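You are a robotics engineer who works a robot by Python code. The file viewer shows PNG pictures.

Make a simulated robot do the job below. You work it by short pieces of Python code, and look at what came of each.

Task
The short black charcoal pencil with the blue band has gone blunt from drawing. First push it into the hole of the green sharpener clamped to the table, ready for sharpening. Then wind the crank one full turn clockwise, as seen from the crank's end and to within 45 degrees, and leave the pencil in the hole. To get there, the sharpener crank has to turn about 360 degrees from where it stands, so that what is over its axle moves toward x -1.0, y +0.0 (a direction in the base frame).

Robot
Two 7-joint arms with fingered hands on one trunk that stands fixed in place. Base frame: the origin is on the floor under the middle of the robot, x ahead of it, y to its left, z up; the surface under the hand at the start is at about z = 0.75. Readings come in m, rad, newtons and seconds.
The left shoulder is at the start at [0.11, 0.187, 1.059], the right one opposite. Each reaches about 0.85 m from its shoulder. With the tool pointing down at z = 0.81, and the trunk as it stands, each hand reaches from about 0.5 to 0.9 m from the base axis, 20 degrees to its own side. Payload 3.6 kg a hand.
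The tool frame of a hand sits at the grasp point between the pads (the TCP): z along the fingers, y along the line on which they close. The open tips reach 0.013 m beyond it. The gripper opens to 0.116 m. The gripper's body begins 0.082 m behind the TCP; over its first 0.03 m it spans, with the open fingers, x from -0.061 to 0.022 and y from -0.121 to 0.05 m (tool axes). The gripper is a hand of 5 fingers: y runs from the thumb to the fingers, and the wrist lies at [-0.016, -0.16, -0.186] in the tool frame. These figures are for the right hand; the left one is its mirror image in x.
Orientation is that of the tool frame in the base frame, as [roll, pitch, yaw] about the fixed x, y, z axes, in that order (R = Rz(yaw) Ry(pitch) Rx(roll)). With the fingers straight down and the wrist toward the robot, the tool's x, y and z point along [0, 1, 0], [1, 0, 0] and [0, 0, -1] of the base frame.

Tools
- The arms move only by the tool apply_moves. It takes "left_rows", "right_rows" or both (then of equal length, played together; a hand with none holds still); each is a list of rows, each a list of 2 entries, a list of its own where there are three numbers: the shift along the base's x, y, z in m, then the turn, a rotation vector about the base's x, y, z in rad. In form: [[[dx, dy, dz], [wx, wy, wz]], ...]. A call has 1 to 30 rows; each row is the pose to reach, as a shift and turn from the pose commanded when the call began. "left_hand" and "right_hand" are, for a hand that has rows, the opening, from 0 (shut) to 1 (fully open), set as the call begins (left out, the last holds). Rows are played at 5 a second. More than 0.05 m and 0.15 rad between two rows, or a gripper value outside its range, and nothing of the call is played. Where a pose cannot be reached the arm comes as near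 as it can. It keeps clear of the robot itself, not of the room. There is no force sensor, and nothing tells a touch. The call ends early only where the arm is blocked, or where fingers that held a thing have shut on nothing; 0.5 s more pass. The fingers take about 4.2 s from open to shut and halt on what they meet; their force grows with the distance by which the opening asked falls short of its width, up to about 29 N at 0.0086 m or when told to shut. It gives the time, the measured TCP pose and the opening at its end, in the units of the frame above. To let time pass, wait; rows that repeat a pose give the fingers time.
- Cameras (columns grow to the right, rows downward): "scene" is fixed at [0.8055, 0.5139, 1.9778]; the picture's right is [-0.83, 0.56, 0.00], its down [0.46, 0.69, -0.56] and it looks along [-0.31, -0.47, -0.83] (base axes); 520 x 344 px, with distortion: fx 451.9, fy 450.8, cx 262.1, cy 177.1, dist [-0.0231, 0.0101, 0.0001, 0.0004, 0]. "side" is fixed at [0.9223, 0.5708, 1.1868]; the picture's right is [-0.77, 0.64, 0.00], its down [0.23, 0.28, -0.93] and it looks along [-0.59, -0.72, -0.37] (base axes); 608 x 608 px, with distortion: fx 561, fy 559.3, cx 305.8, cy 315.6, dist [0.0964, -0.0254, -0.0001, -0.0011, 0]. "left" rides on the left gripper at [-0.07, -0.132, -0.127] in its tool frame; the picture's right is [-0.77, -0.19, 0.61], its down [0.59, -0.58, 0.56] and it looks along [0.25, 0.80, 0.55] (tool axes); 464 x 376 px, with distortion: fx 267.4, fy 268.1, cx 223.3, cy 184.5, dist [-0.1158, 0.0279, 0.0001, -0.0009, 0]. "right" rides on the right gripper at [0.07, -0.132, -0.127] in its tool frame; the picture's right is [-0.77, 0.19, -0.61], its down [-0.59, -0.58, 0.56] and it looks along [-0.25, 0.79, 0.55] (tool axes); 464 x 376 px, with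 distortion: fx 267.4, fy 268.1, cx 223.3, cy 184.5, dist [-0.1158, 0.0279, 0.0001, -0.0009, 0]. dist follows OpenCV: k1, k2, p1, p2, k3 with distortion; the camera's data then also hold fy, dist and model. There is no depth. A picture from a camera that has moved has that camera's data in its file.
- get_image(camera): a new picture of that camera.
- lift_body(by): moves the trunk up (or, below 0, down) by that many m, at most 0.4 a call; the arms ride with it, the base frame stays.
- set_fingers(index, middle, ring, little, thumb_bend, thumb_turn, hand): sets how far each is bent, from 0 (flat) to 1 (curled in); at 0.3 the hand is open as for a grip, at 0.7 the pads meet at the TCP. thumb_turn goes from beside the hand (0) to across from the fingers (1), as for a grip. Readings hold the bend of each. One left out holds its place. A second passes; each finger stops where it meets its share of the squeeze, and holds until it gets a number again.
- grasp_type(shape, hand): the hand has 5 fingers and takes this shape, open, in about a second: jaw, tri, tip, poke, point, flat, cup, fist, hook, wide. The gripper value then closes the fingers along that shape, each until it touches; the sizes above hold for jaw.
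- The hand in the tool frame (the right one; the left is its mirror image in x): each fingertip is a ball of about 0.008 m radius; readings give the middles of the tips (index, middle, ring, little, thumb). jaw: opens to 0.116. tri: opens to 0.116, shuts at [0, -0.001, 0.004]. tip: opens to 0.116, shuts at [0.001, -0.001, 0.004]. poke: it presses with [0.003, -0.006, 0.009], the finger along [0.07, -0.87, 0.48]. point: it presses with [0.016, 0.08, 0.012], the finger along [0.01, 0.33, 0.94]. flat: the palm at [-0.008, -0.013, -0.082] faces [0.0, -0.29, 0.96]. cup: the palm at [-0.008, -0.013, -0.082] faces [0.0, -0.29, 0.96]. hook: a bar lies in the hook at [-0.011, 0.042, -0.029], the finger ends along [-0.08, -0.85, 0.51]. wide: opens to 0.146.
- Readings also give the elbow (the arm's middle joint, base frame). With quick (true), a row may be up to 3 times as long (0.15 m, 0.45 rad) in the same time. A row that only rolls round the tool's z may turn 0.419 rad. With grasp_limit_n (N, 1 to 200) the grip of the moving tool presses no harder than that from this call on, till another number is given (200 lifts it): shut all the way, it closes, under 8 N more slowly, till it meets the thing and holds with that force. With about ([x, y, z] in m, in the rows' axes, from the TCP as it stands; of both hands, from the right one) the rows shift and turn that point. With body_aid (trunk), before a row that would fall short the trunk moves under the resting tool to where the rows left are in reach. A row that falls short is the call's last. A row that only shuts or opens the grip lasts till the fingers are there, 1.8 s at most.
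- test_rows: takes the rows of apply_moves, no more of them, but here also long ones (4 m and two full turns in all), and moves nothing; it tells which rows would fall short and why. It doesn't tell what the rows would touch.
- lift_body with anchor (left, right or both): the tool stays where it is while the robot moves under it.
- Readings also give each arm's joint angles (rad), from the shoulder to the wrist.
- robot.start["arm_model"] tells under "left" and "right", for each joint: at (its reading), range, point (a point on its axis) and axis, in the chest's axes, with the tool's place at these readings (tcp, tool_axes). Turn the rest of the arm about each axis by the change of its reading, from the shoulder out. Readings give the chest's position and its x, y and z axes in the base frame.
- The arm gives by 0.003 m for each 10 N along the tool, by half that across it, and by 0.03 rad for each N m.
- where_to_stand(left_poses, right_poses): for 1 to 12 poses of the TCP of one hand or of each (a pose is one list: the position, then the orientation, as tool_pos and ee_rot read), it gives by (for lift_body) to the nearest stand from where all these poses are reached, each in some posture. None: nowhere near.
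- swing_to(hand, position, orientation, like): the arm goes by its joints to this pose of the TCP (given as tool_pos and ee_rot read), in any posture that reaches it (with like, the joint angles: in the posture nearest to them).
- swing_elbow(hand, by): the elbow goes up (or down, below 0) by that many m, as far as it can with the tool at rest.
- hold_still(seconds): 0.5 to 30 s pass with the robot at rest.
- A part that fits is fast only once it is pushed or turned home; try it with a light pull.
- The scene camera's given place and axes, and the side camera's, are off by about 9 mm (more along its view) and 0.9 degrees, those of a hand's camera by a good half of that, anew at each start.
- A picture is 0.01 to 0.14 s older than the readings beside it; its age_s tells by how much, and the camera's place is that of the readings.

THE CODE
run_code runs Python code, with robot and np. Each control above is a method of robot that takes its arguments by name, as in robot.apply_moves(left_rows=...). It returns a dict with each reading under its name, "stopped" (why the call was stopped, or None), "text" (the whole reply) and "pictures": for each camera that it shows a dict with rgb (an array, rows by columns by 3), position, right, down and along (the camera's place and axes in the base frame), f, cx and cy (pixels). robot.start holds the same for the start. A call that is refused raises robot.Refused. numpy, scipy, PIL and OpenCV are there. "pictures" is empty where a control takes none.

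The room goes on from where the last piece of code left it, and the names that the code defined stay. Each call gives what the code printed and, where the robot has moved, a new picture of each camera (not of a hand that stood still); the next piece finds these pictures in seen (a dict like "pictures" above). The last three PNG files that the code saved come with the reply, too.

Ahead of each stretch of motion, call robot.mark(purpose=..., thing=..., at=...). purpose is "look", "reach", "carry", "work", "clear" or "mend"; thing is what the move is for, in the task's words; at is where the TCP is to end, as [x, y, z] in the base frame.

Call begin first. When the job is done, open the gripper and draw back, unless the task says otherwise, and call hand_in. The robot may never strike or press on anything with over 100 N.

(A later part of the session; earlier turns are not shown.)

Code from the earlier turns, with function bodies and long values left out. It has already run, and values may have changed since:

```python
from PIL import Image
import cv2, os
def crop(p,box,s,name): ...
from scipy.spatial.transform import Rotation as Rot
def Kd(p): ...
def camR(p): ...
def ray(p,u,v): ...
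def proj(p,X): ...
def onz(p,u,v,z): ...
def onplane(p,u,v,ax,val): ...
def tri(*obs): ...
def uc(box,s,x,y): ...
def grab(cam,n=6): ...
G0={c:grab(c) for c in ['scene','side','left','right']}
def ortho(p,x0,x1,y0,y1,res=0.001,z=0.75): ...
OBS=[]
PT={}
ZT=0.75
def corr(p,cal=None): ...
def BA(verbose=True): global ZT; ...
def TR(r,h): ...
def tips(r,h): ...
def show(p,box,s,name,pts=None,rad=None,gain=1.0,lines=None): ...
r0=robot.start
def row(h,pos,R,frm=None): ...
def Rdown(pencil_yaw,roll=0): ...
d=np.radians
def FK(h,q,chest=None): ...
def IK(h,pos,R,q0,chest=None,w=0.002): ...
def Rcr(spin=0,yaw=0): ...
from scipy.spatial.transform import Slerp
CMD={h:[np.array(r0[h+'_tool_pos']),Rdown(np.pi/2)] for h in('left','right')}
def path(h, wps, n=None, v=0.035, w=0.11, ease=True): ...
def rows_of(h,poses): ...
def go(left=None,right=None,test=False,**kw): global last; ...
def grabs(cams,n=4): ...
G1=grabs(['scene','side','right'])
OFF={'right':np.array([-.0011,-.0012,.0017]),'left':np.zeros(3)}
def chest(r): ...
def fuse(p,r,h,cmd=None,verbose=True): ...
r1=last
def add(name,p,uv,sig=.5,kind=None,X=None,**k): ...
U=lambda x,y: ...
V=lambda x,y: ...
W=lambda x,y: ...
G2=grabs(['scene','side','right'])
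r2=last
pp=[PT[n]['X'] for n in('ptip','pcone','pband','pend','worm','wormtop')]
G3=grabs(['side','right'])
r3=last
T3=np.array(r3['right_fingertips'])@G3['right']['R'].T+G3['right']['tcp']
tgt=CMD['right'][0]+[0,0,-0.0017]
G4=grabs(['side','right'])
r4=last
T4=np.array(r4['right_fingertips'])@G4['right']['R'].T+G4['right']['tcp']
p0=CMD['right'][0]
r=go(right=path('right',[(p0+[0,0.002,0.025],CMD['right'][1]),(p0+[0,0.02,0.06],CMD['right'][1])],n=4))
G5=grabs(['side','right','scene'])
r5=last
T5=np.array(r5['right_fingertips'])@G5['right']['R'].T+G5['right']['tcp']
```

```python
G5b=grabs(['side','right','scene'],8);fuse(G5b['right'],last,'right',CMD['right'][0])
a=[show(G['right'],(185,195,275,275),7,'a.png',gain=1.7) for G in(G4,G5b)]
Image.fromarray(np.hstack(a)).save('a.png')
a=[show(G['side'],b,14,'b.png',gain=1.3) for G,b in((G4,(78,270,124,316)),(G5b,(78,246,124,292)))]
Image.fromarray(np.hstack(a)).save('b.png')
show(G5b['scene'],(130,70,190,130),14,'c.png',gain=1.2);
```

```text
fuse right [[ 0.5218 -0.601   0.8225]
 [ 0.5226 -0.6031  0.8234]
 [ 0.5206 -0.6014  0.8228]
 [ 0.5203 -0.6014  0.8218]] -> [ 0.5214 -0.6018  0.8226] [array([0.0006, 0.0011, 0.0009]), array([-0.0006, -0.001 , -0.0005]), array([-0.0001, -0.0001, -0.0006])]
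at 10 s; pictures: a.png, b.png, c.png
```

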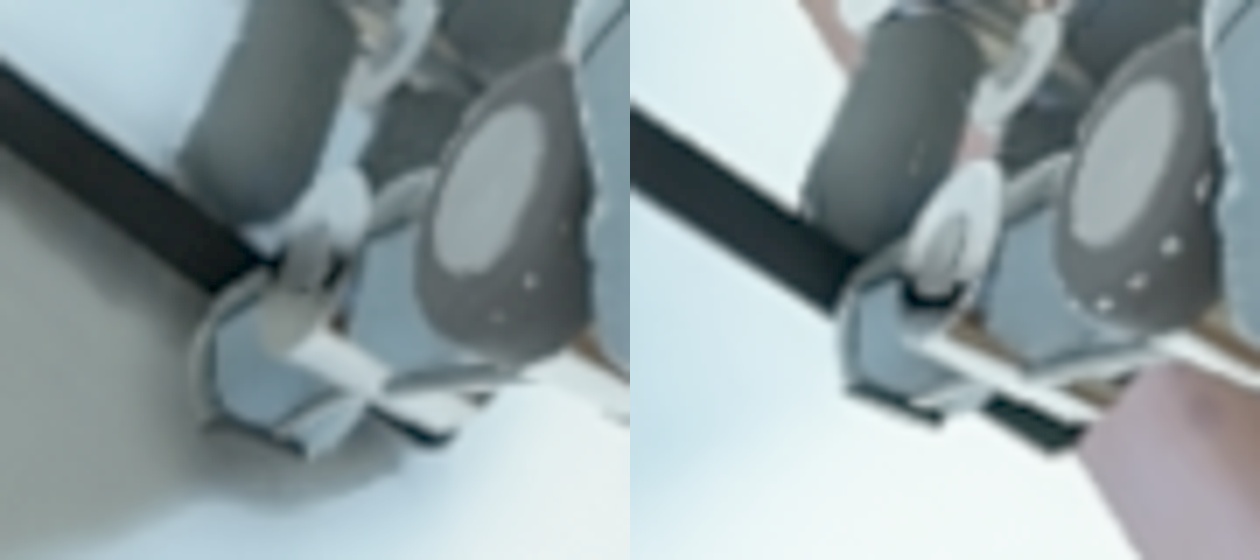

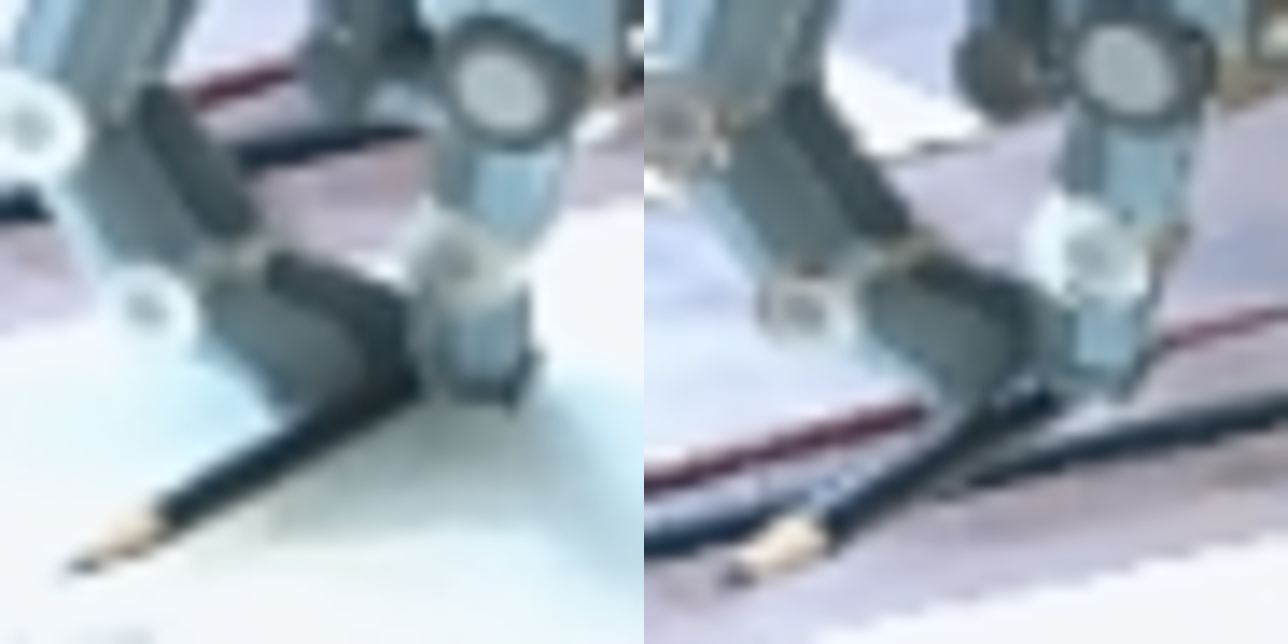

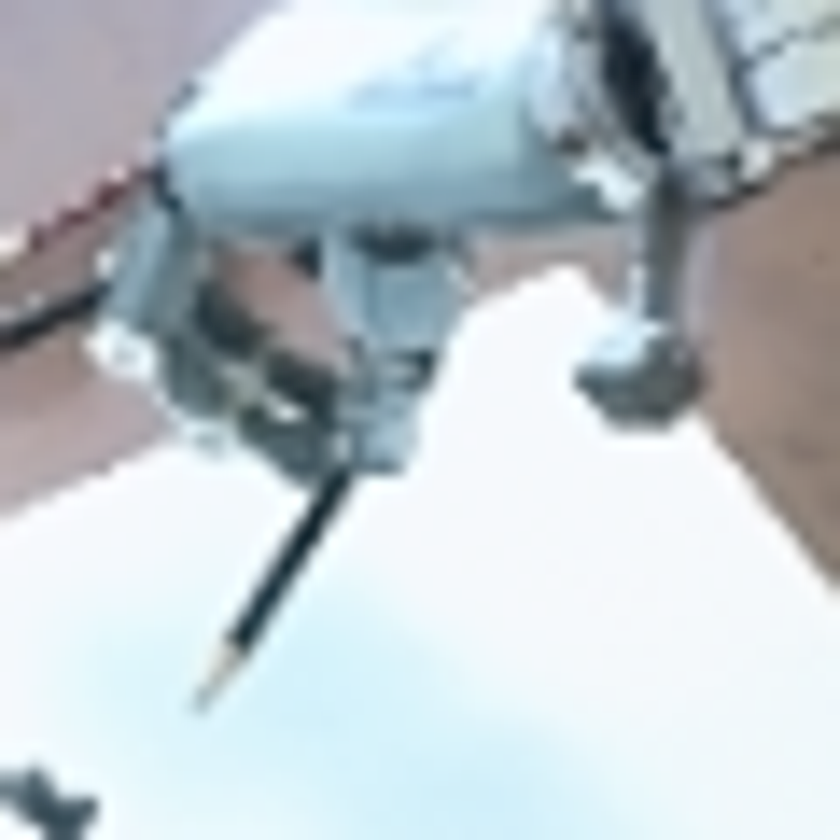

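```python
print(onz(corr(G0['left']),187,330,.75),onz(corr(G0['left']),187,370,.75))
OFF['right']=np.array([-0.0002,-0.0013,0.0024])
ROLL=d(38)
Rp=Rdown(d(90),ROLL)
hole0=np.array([0.448,0.108,0.835])
pre=np.array([hole0[0],-0.03,hole0[2]])-Rp@np.array([0,-0.005,0.010])-OFF['right'];print(pre)
N=26
pr_=path('right',[([0.53,-0.45,0.845],Rdown(d(52),d(12))),([0.50,-0.20,0.845],Rdown(d(76),d(32))),(pre,Rp)],n=N)
RL=Rcr(d(-20))
sl=Slerp([0,1],Rot.from_matrix(np.array([CMD['left'][1],RL])))
pl_=path('left',[([0.50,0.29,0.98],sl(0.5).as_matrix()),([0.448,0.285,0.803],RL)],n=N)
go(left=pl_,right=pr_,test=True)
go(right=pr_+[(pre+[0,y,0],Rp) for y in(.03,.06,.09,.12)],test=True)
```

```text
[0.6824 0.5149 0.75  ] [0.5968 0.5257 0.75  ]
[ 0.4583 -0.0287  0.8374]
every row is in reach
left fingertips at the last pose, as now bent (base frame): [[0.512, 0.28, 0.788], [0.506, 0.28, 0.771], [0.5, 0.285, 0.754], [0.494, 0.305, 0.739], [0.384, 0.281, 0.825]]
right fingertips at the last pose, as now bent (base frame): [[0.458, -0.02, 0.834], [0.459, -0.039, 0.832], [0.473, -0.055, 0.903], [0.477, -0.066, 0.91], [0.448, -0.029, 0.843]]
every row is in reach
right fingertips at the last pose, as now bent (base frame): [[0.458, 0.1, 0.834], [0.459, 0.081, 0.832], [0.473, 0.065, 0.903], [0.477, 0.054, 0.91], [0.448, 0.091, 0.843]]
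at 10 s; pictures: scene, side
```

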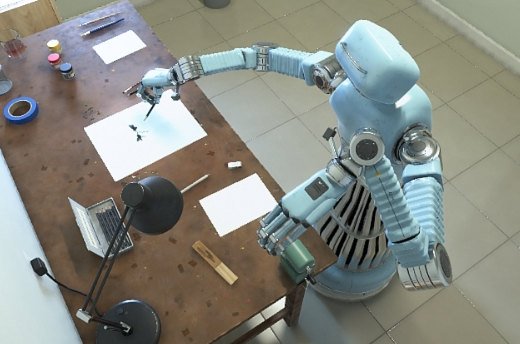

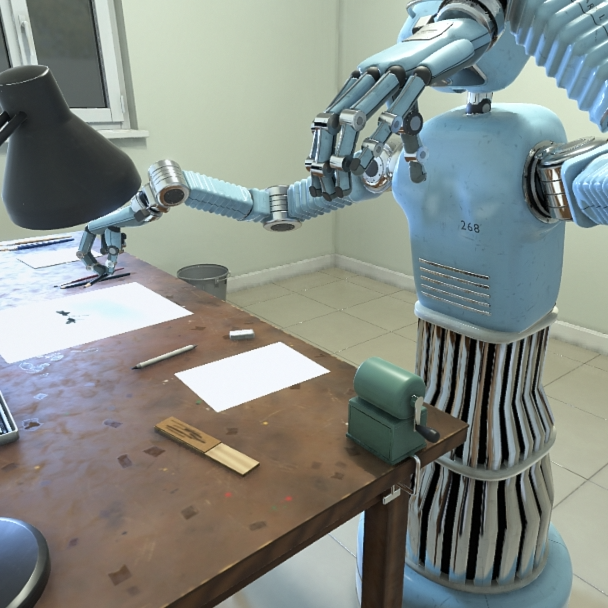

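```python
show(G0['left'],(0,200,300,376),4,'a.png')
Image.fromarray(np.hstack([ortho(corr(G0[c]),-0.2,1.3,0.1,1.2,res=0.002) for c in('left','scene')])).save('b.png')
q=r5['left_joint angles']
for p_,R_ in pl_[2::3]+pl_[-1:]:
    q=IK('left',p_,R_,q)[0]; print(p_,FK('left',q)[2][[3,5,6]].ravel())
```

```text
[0.5118 0.1996 1.0873] [0.2072 0.4625 1.1742 0.3551 0.2346 1.2739 0.3953 0.231  1.2365]
[0.5102 0.2346 1.0636] [0.1635 0.4837 1.1427 0.3575 0.2958 1.2467 0.3967 0.2872 1.2092]
[0.5068 0.2683 1.0319] [0.0971 0.4805 1.1688 0.3577 0.3599 1.2051 0.396  0.3452 1.1685]
[0.5019 0.2884 0.9937] [0.0749 0.4825 1.158  0.355  0.4103 1.1492 0.3926 0.3893 1.1151]
[0.4947 0.29   0.951 ] [0.0691 0.4863 1.1419 0.3481 0.4381 1.082  0.3854 0.4114 1.0517]
[0.4823 0.2895 0.9049] [0.0648 0.4916 1.1077 0.3342 0.4571 1.0076 0.3716 0.4259 0.9822]
[0.4679 0.2882 0.8601] [0.0431 0.4894 1.0872 0.3044 0.4619 0.9658 0.342  0.4292 0.9425]
[0.4547 0.2863 0.822 ] [0.0179 0.4834 1.0792 0.2758 0.4626 0.9495 0.3135 0.4298 0.9266]
[0.448 0.285 0.803] [0.0067 0.4799 1.0767 0.2628 0.463  0.9429 0.3005 0.4302 0.9201]
at 10 s; pictures: a.png, b.png
```

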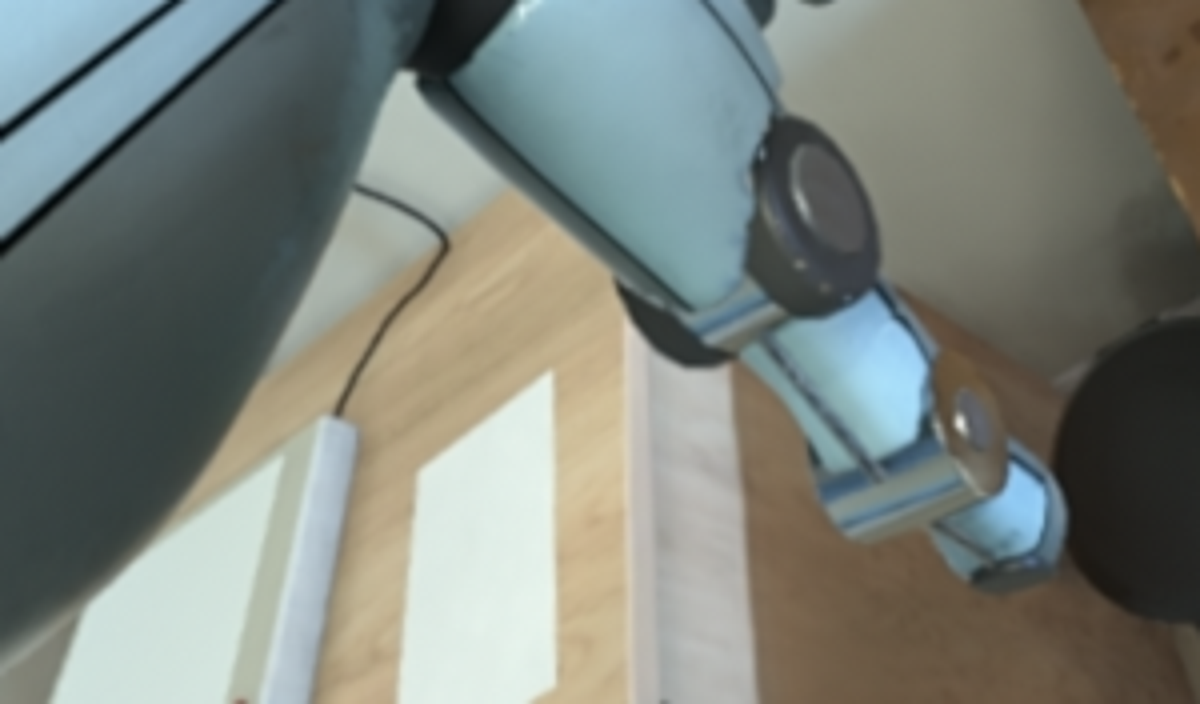

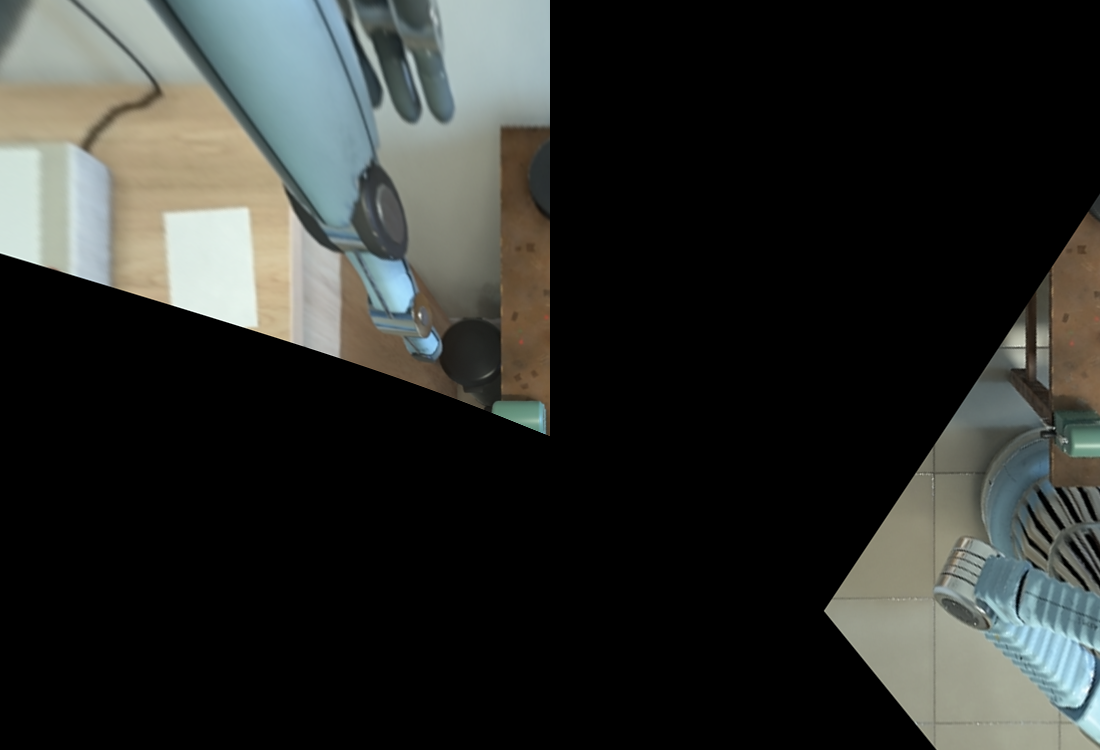

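```python
pl_=path('left',[([0.50,0.275,0.98],sl(0.5).as_matrix()),([0.448,0.27,0.803],RL)],n=N)
go(left=pl_,right=pr_,test=True)
robot.mark(purpose='carry',thing='short black charcoal pencil with the blue band',at=[float(x) for x in pre])
r=robot.grasp_type(shape='tri',hand='left');print(r['right_fingertips'],r['right_opening'],r['stopped'])
r=go(left=pl_,right=pr_,left_hand=0.33)
G6=grabs(['side','right','scene','left']);r6=last
fuse(G6['right'],last,'right',CMD['right'][0]);fuse(G6['left'],last,'left')
```

```text
every row is in reach
left fingertips at the last pose, as now bent (base frame): [[0.512, 0.265, 0.788], [0.506, 0.265, 0.771], [0.5, 0.27, 0.754], [0.494, 0.29, 0.739], [0.384, 0.266, 0.825]]
right fingertips at the last pose, as now bent (base frame): [[0.458, -0.02, 0.834], [0.459, -0.039, 0.832], [0.473, -0.055, 0.903], [0.477, -0.066, 0.91], [0.448, -0.029, 0.843]]
[[0.0092, 0.0025, 0.0042], [-0.0098, 0.0056, 0.0047], [-0.0258, -0.0254, -0.0633], [-0.038, -0.0282, -0.0702], [0.0001, -0.0086, 0.0018]] 0.0081 None
left cmd [0.448 0.27  0.803] meas [0.5111 0.1741 1.1003] err [ 0.0631 -0.0959  0.2973] [ 1.5418 -0.2762 -0.2704] open 0.0916 
 tips [[-0.0089, 0.0499, 0.0053], [0.0095, 0.0496, 0.0041], [0.0248, -0.0275, -0.0517], [0.0361, -0.0288, -0.0596], [0.0, -0.0536, 0.006]] bend [0.41, 0.41, 0.94, 0.96, 0.11, 0.99] 
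 q [1.499, 1.178, -0.257, 2.171, 1.264, -1.997, 1.049] elbow [0.3276, 0.4077, 1.0925]
right cmd [ 0.4583 -0.0287  0.8374] meas [ 0.5226 -0.5961  0.8251] err [ 0.0643 -0.5674 -0.0123] [-0.3073 -0.6074 -0.9051] open 0.0071 
 tips [[0.0087, 0.0022, 0.0053], [-0.0099, 0.0032, 0.0035], [-0.0261, -0.0251, -0.0677], [-0.0388, -0.0264, -0.0731], [0.0006, -0.0093, 0.003]] bend [0.71, 0.72, 1.0, 1.0, 0.63, 1.0] 
 q [0.239, 1.155, 0.305, 1.735, 0.482, -1.449, 0.953] elbow [0.1403, -0.48, 0.9254]
stopped stopped in row 1 (right hand): the held thing left the tool; the commanded pose is now the measured one t 11.1 chest [0.0665, 0.0, 1.0497]
fuse right [[ 0.5226 -0.5961  0.8251]
 [ 0.5233 -0.5976  0.8258]
 [ 0.5214 -0.5959  0.8255]
 [ 0.4581 -0.03    0.8398]] -> [ 0.5042 -0.4348  0.8295] [array([ 0.0008, -0.0012, -0.0013]), array([-0.001 ,  0.0012,  0.0016]), array([ 0.0004,  0.    , -0.0004])]
fuse left [[0.5111 0.1741 1.1003]
 [0.5131 0.1746 1.0983]
 [0.5109 0.1751 1.0999]] -> [0.5119 0.1745 1.0994] [array([-0.0007, -0.0007, -0.0001]), array([0.0004, 0.0001, 0.0006]), array([ 0.0007,  0.0012, -0.001 ])]
at 12 s; pictures: scene, right, left, side
```

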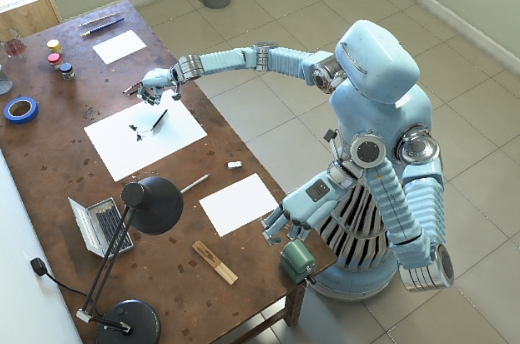

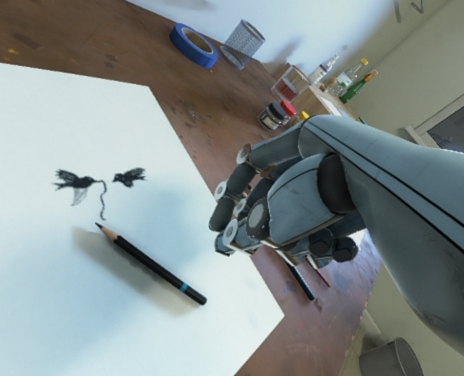

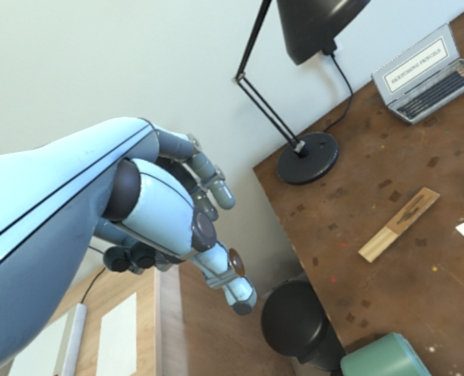

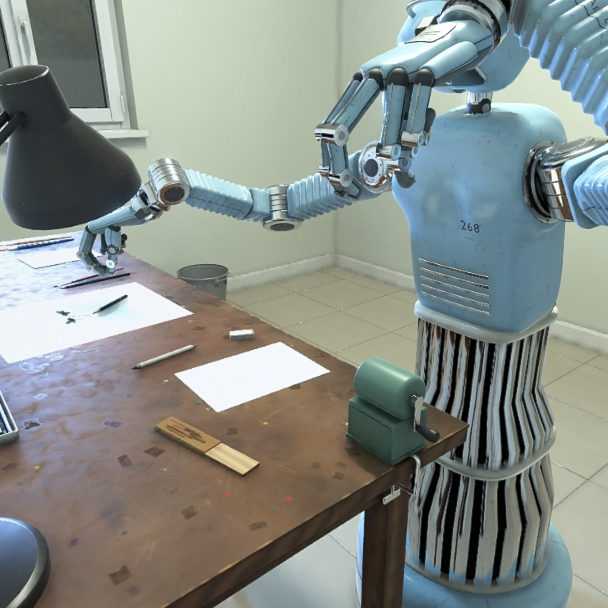

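```python
G6['right'].pop('tcp');fuse(G6['right'],last,'right')
for h in('left','right'): CMD[h]=[G6[h]['tcp'].copy(),G6[h]['R'].copy()]; OFF[h]=np.zeros(3)
print(last['text'])
show(G6['side'],(300,110,420,210),10,'a.png',gain=1.3)
show(G6['left'],(160,130,290,330),5,'b.png',gain=1.3)
show(G6['right'],(30,150,310,340),5,'c.png');
```

```text
fuse right [[ 0.5226 -0.5961  0.8251]
 [ 0.5233 -0.5976  0.8258]
 [ 0.5214 -0.5959  0.8255]] -> [ 0.5226 -0.5967  0.8254] [array([ 0.0008, -0.0012, -0.0013]), array([-0.001 ,  0.0012,  0.0016]), array([ 0.0004,  0.    , -0.0004])]
t: 11.1
left_tool_pos: [0.5111, 0.1741, 1.1003]
left_ee_rot: [3.14, 0.012, 1.571]
left_opening: 0.0916
left_shape: tri
left_bend: [0.41, 0.41, 0.94, 0.96, 0.11, 0.99]
left_fingertips: [[-0.0089, 0.0499, 0.0053], [0.0095, 0.0496, 0.0041], [0.0248, -0.0275, -0.0517], [0.0361, -0.0288, -0.0596], [0.0, -0.0536, 0.006]]
left_joint angles: [1.499, 1.178, -0.257, 2.171, 1.264, -1.997, 1.049]
left_elbow: [0.3276, 0.4077, 1.0925]
right_tool_pos: [0.5226, -0.5961, 0.8251]
right_ee_rot: [-3.135, -0.001, 0.631]
right_opening: 0.0071
right_shape: tri
right_bend: [0.71, 0.72, 1.0, 1.0, 0.63, 1.0]
right_fingertips: [[0.0087, 0.0022, 0.0053], [-0.0099, 0.0032, 0.0035], [-0.0261, -0.0251, -0.0677], [-0.0388, -0.0264, -0.0731], [0.0006, -0.0093, 0.003]]
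right_joint angles: [0.239, 1.155, 0.305, 1.735, 0.482, -1.449, 0.953]
right_elbow: [0.1403, -0.48, 0.9254]
left joints allow a turn about the tool's z of: [1.92, -1.92]
right joints allow a turn about the tool's z of: [0.873, -1.571]
trunk travel left (down, up): [-0.242, 0.52]
chest position: [0.0665, 0.0, 1.0497]
chest axes: [[0.9751, 0.0001, -0.2217], [0.0, 1.0, 0.0003], [0.2217, -0.0003, 0.9751]]
stopped in row 1 (right hand): the held thing left the tool; the commanded pose is now the measured one
at 12 s; pictures: a.png, b.png, c.png
```

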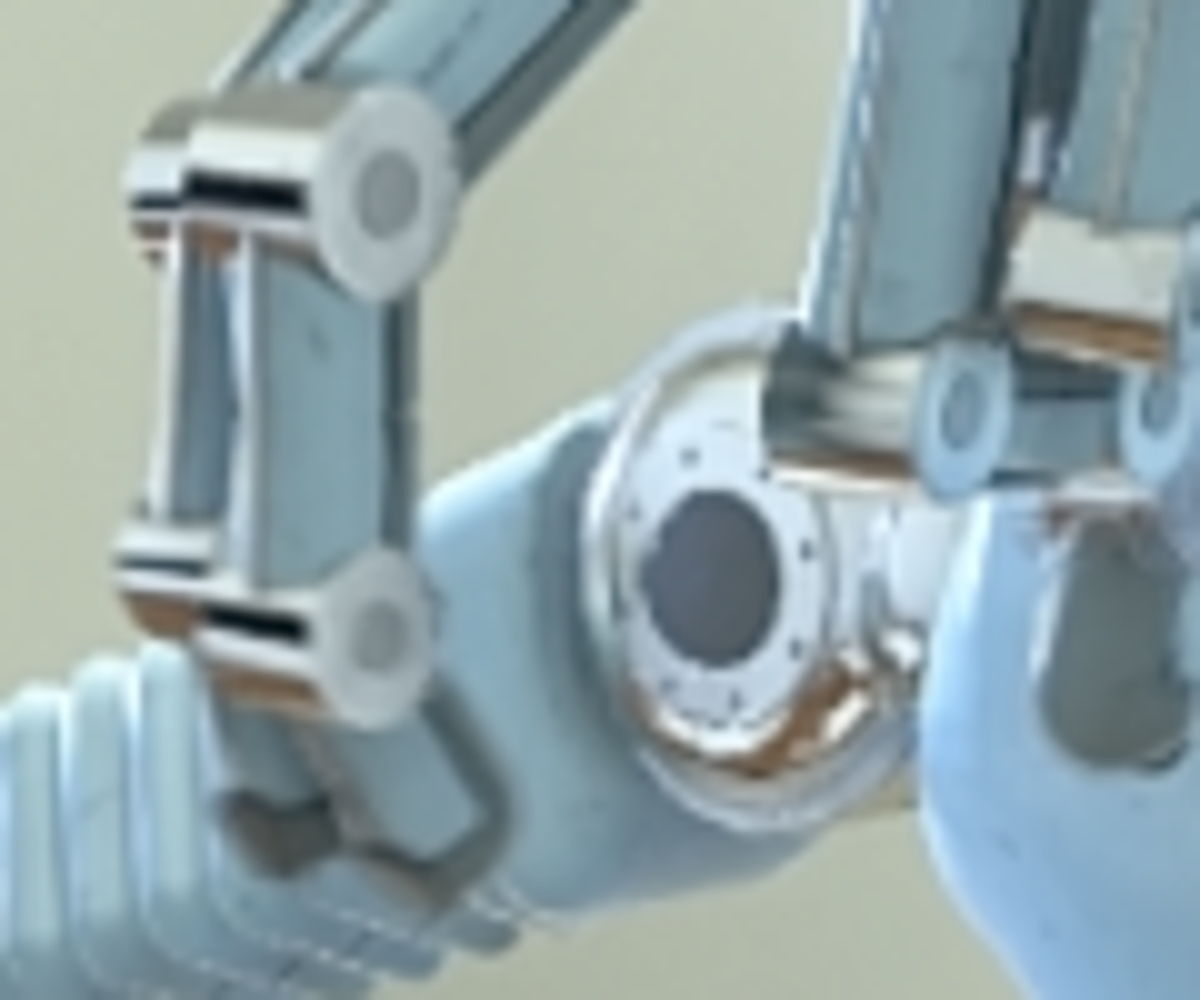

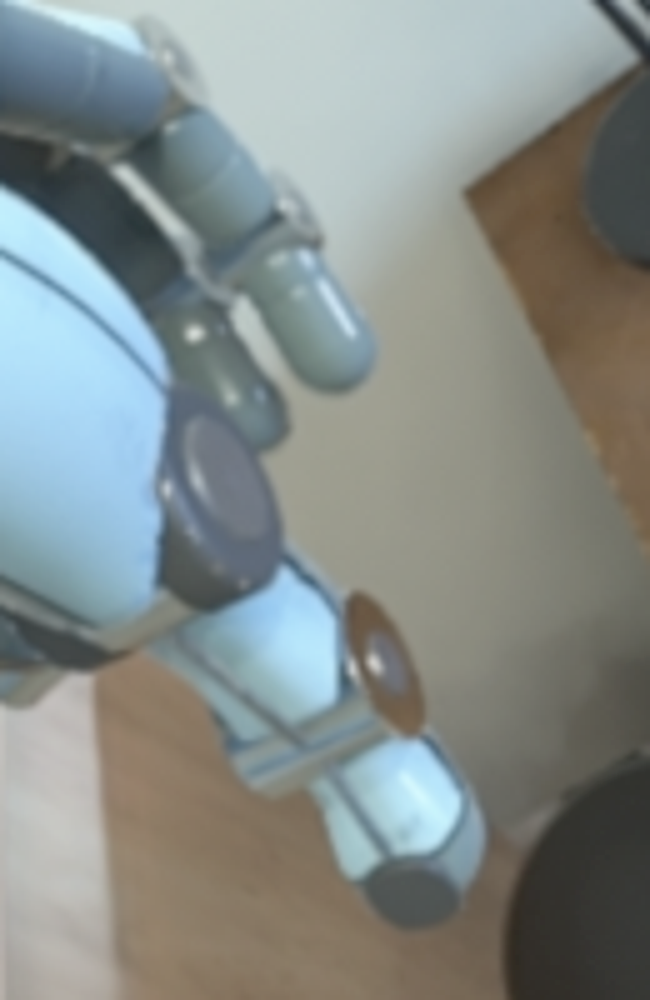

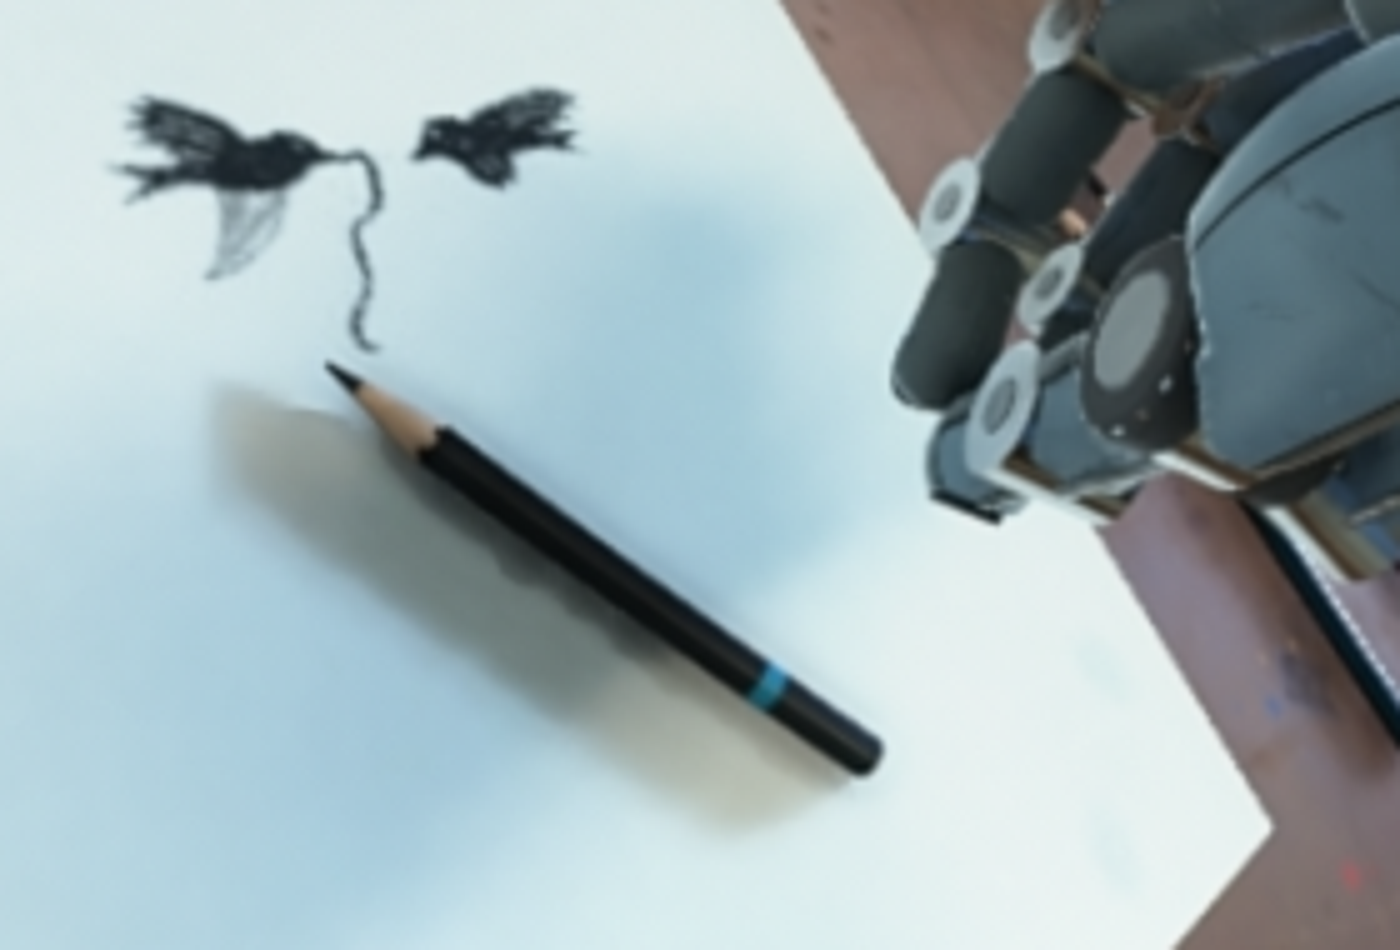

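```python
# fingertip balls as seen in the right camera, tied to their readings
def tipsW(G,r,h='right'): return np.array(r[h+'_fingertips'])@G[h]['R'].T+G[h]['tcp']
a=[]
for G,r in((G1,r1),(G2,r2),(G6,r6)):
    a.append(show(G['right'],(195,175,255,290),8,'a.png',tipsW(G,r)[[0,4]],.0075,gain=1.3))
Image.fromarray(np.hstack(a)).save('a.png')
a=[]
for G,r in((G2,r2),(G3,r3),(G4,r4)):
    im=ortho(corr(G['right']),0.46,0.58,-0.66,-0.54,res=0.00025,z=ZT)
    for X in tipsW(G,r)[[0,1,4]]: cv2.circle(im,(int((-0.54-X[1])/.00025),int((0.58-X[0])/.00025)),3,(255,0,0),-1)
    a.append(im)
Image.fromarray(np.hstack(a)).save('b.png')
a=[]
for G,r,b in((G1,r1,(75,240,130,280)),(G2,r2,(75,270,130,310)),(G3,r3,(75,270,130,310)),(G6,r6,(75,246,130,286))):
    a.append(show(G['side'],b,13,'c.png',tipsW(G,r)[[0,1,4]],.0075))
Image.fromarray(np.vstack([np.hstack(a[:2]),np.hstack(a[2:])])).save('c.png')
```

```text
at 12 s; pictures: a.png, b.png, c.png
```

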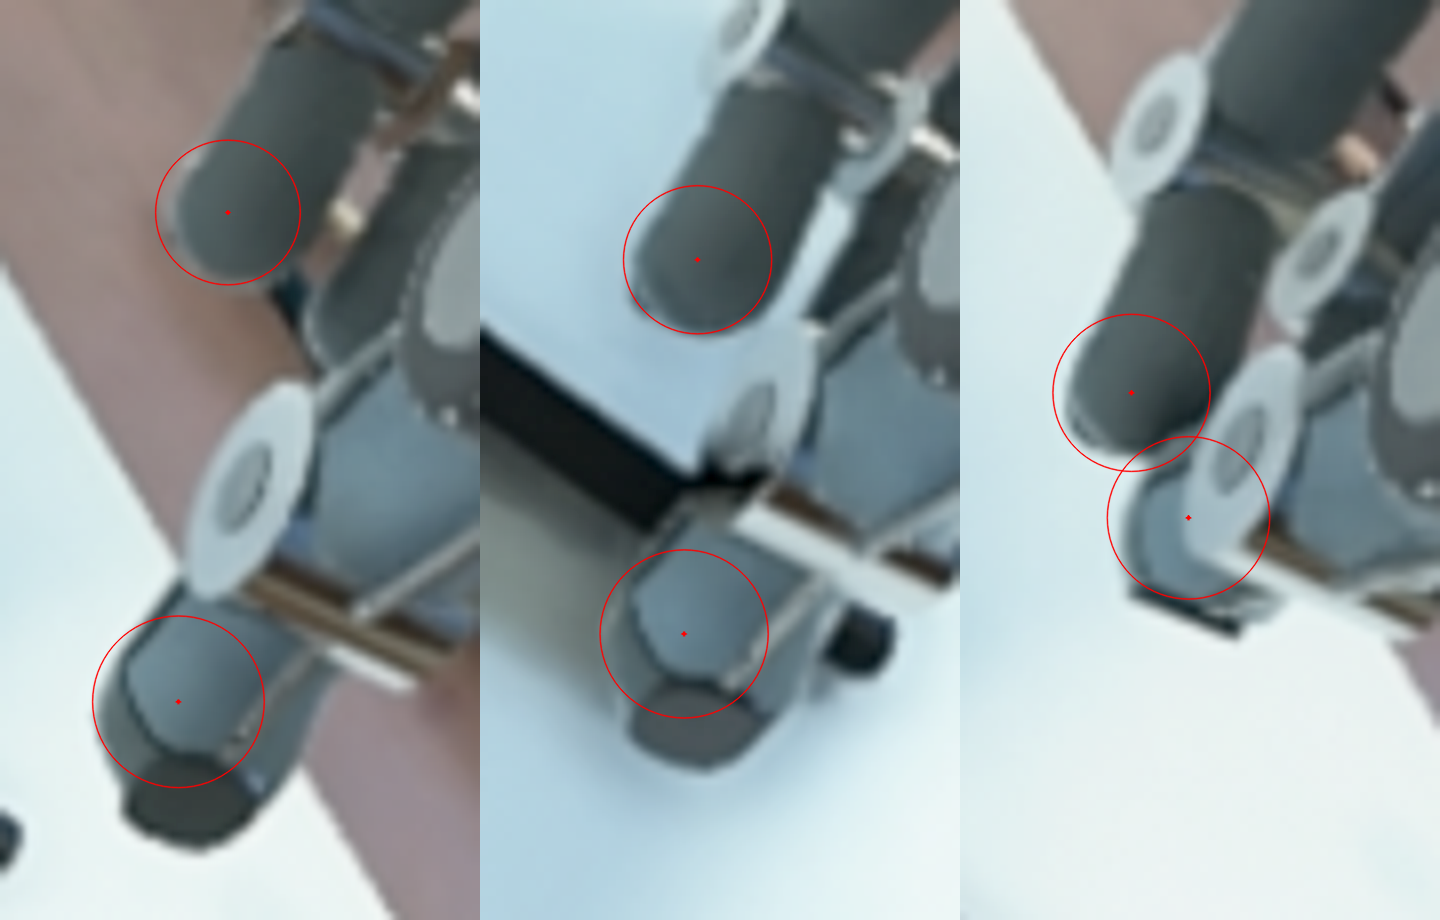

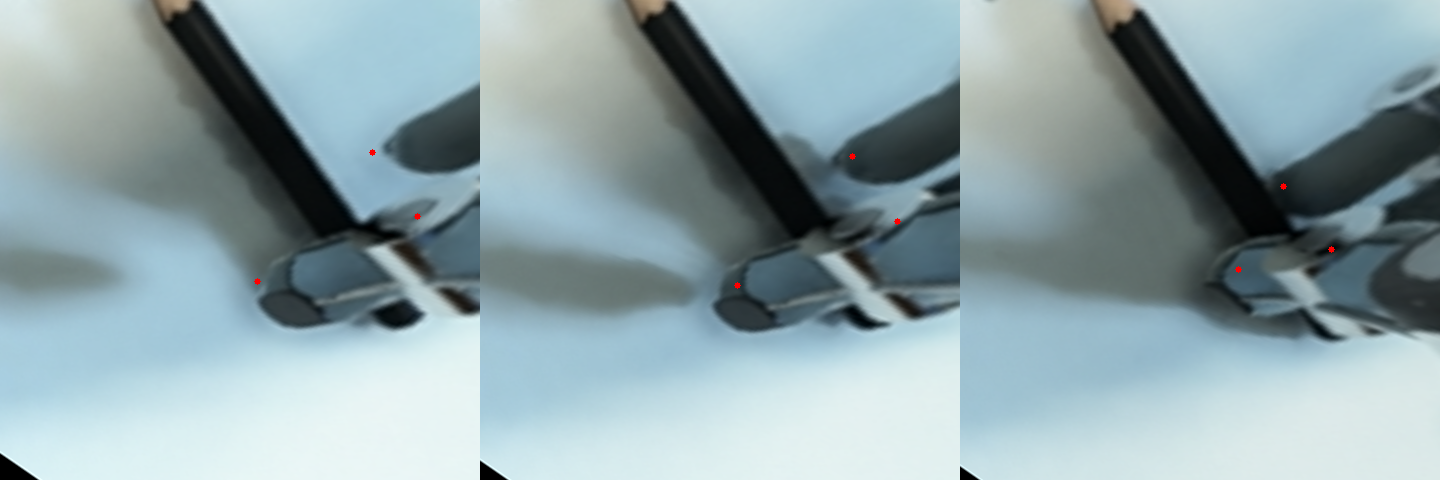

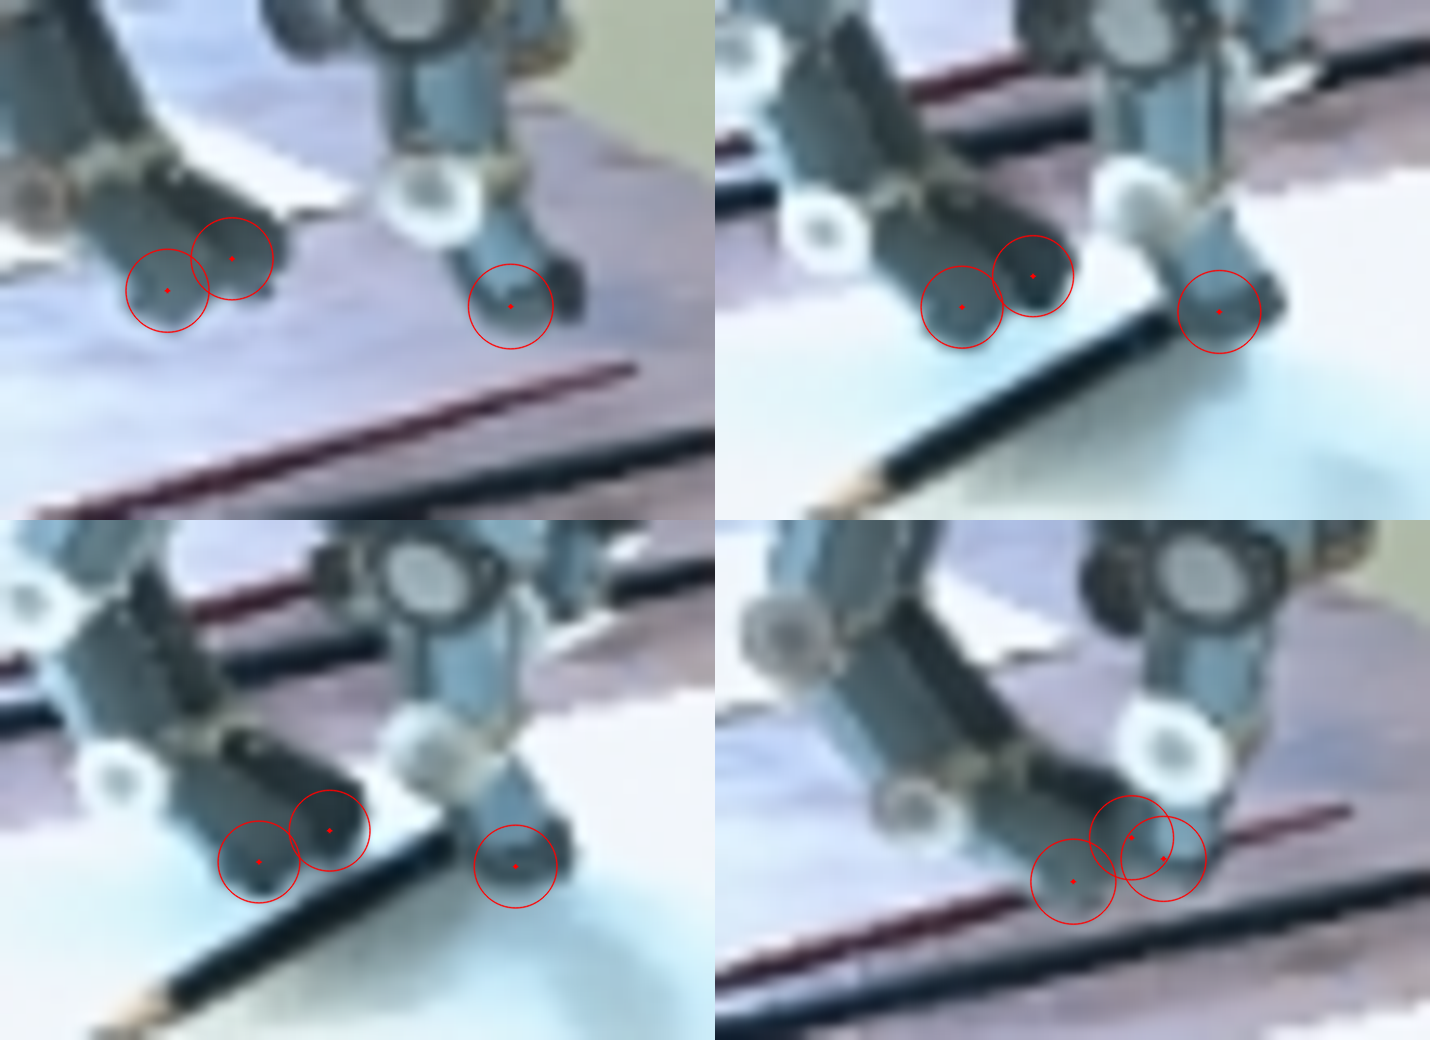

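```python
cnt=[0]
def addfix(p,X,uv,sig):
    cnt[0]+=1; add('f%d'%cnt[0],p,uv,sig,kind='fixed',X=X)
for G,r,xy in((G1,r1,(238,208)),(G2,r2,(220,263)),(G6,r6,(178,387))): addfix(G['right'],tipsW(G,r)[0],uc((195,175),8,*xy),1.2)
for G,r,b,L in((G1,r1,(75,240),{0:(176,277),1:(245,248),4:(520,285)}),(G2,r2,(75,270),{0:(253,296),1:(325,265),4:(510,292)}),(G3,r3,(75,270),{0:(265,325),1:(332,295),4:(520,323)}),(G6,r6,(75,246),{0:(370,345)})):
    for i,xy in L.items(): addfix(G['side'],tipsW(G,r)[i],uc(b,13,*xy),0.8)
for i,xy in {0:(866,400),1:(918,415),2:(975,402),4:(1270,343)}.items(): addfix(G0['side'],tipsW(G0,r0,'left')[i],uc((100,90),4,*xy),1.5)
addfix(G0['side'],tipsW(G0,r0)[4],uc((100,90),4,425,400),1.2)
for i,xy in {0:(313,284),1:(250,333)}.items(): addfix(G0['left'],tipsW(G0,r0,'left')[i],uc((140,110),4,*xy),1.2)
addfix(G6['left'],tipsW(G6,r6,'left')[0],uc((160,130),5,333,352),3)
U2=lambda x,y:uc((0,100),5,x,y)
add('worm',G2['right'],U2(499,440),1);add('wormtop',G2['right'],U2(488,215),1);add('ptip',G2['right'],U2(615,350),1);add('pcone',G2['right'],U2(737,438),1)
BA()
U6=lambda x,y:uc((30,150),5,x,y)
q=corr(G6['right'])
ptip,pcone,pband,pend=[onz(q,*U6(*xy),ZT+.004) for xy in((326,362),(430,443),(768,686),(866,755))]
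print(ptip,pcone,pband,pend,np.linalg.norm(ptip-pend))
show(G6['side'],(55,250,145,330),10,'a.png',[ptip,pcone,pband,pend]);
print([(PT[n]['X']-G3['right']['tcp'])@G3['right']['R'] for n in('ptip','pband','pend')])
```

```text
scene [-0.0011  0.0084 -0.0101 -0.0098 -0.0014 -0.0065] [0.0044 0.0049 0.0039 0.0033 0.0031 0.0027]
side [-0.0023  0.0028 -0.0077 -0.0085 -0.0065  0.0004] [0.0013 0.0011 0.0024 0.0013 0.0014 0.0019]
left [ 0.0004 -0.0011 -0.0022  0.002   0.0051 -0.005 ] [0.0013 0.0011 0.0018 0.0029 0.0034 0.0022]
right [-0.0028  0.0035 -0.0053 -0.0036 -0.0063 -0.0049] [0.0007 0.0006 0.0008 0.0017 0.0019 0.0014]
ZT 0.7510485776466301 0.000740390546469622 rms 0.4843117887601723
out left f21 [-5.0015 -7.0081]
[ 0.5819 -0.5391  0.755 ] [ 0.5639 -0.5499  0.755 ] [ 0.5045 -0.5877  0.755 ] [ 0.4859 -0.5994  0.755 ] 0.11338228786830931
[array([0.0878, 0.0011, 0.0089]), array([-0.0036,  0.0016,  0.0092]), array([-0.0258,  0.0015,  0.0092])]
at 12 s; pictures: a.png
```

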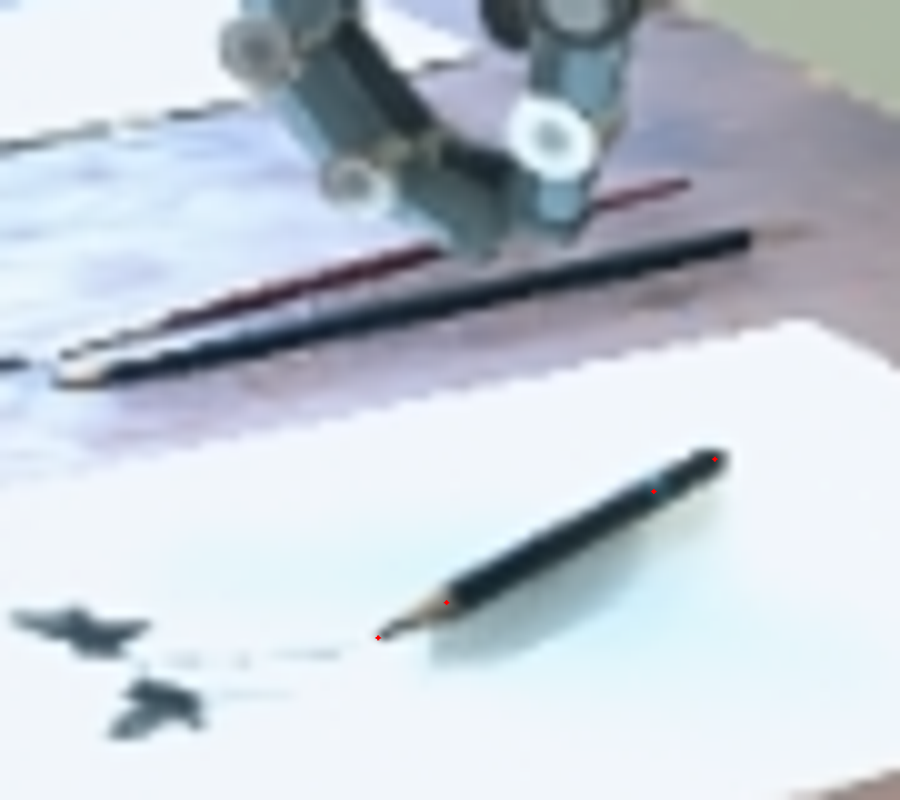

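```python
OBS[:]=[o for o in OBS if o[1]!='f21']
pd_=ptip-pend;pyaw=np.arctan2(pd_[1],pd_[0]);pd_/=np.linalg.norm(pd_)
Rg=Rdown(pyaw,d(-3))
gp=pend+0.026*pd_+0.0012*Rg[:,1];gp[2]=0.7645;print(gp,np.degrees(pyaw))
robot.mark(purpose='mend',thing='short black charcoal pencil with the blue band',at=[float(gp[0]),float(gp[1]),0.761])
r=go(right=path('right',[(gp+[0.001,-0.001,0.022],Rg),(gp,Rg)],n=7),right_hand=0.18)
G7=grabs(['side','right']);fuse(G7['right'],last,'right',CMD['right'][0]);r7=last
pp=[ptip,pcone,pband,pend]
show(G7['right'],(0,100,300,290),5,'a.png',pp+list(tipsW(G7,r7)[[0,1,4]]))
show(G7['side'],(70,255,150,335),12,'b.png',list(tipsW(G7,r7)[[0,1,4]]));
```

```text
[ 0.5085 -0.5866  0.7645] 32.11285518470826
right cmd [ 0.5085 -0.5866  0.7645] meas [ 0.5084 -0.5857  0.7661] err [-0.0001  0.0009  0.0016] [0.0027 0.0029 0.0045] open 0.0148 
 tips [[0.0086, 0.0184, 0.0055], [-0.0097, 0.0192, 0.0036], [-0.0249, -0.0268, -0.0509], [-0.0366, -0.0298, -0.0605], [0.0, -0.0185, 0.0056]] bend [0.62, 0.62, 0.95, 0.96, 0.68, 1.0] 
 q [0.162, 1.033, 0.23, 1.792, 0.269, -1.4, 1.098] elbow [0.1189, -0.4615, 0.8869]
stopped None t 13.4 chest [0.0663, 0.0003, 1.0498]
fuse right [[ 0.5084 -0.5857  0.7661]
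 [ 0.5091 -0.5856  0.7657]
 [ 0.5071 -0.5859  0.7639]
 [ 0.5085 -0.5866  0.7645]] -> [ 0.5085 -0.586   0.7652] [array([-0.0005,  0.    , -0.0004]), array([ 0.0002, -0.0004,  0.0007]), array([ 0.0007,  0.0007, -0.0006])]
at 13 s; pictures: scene, right, left, side, a.png, b.png
```

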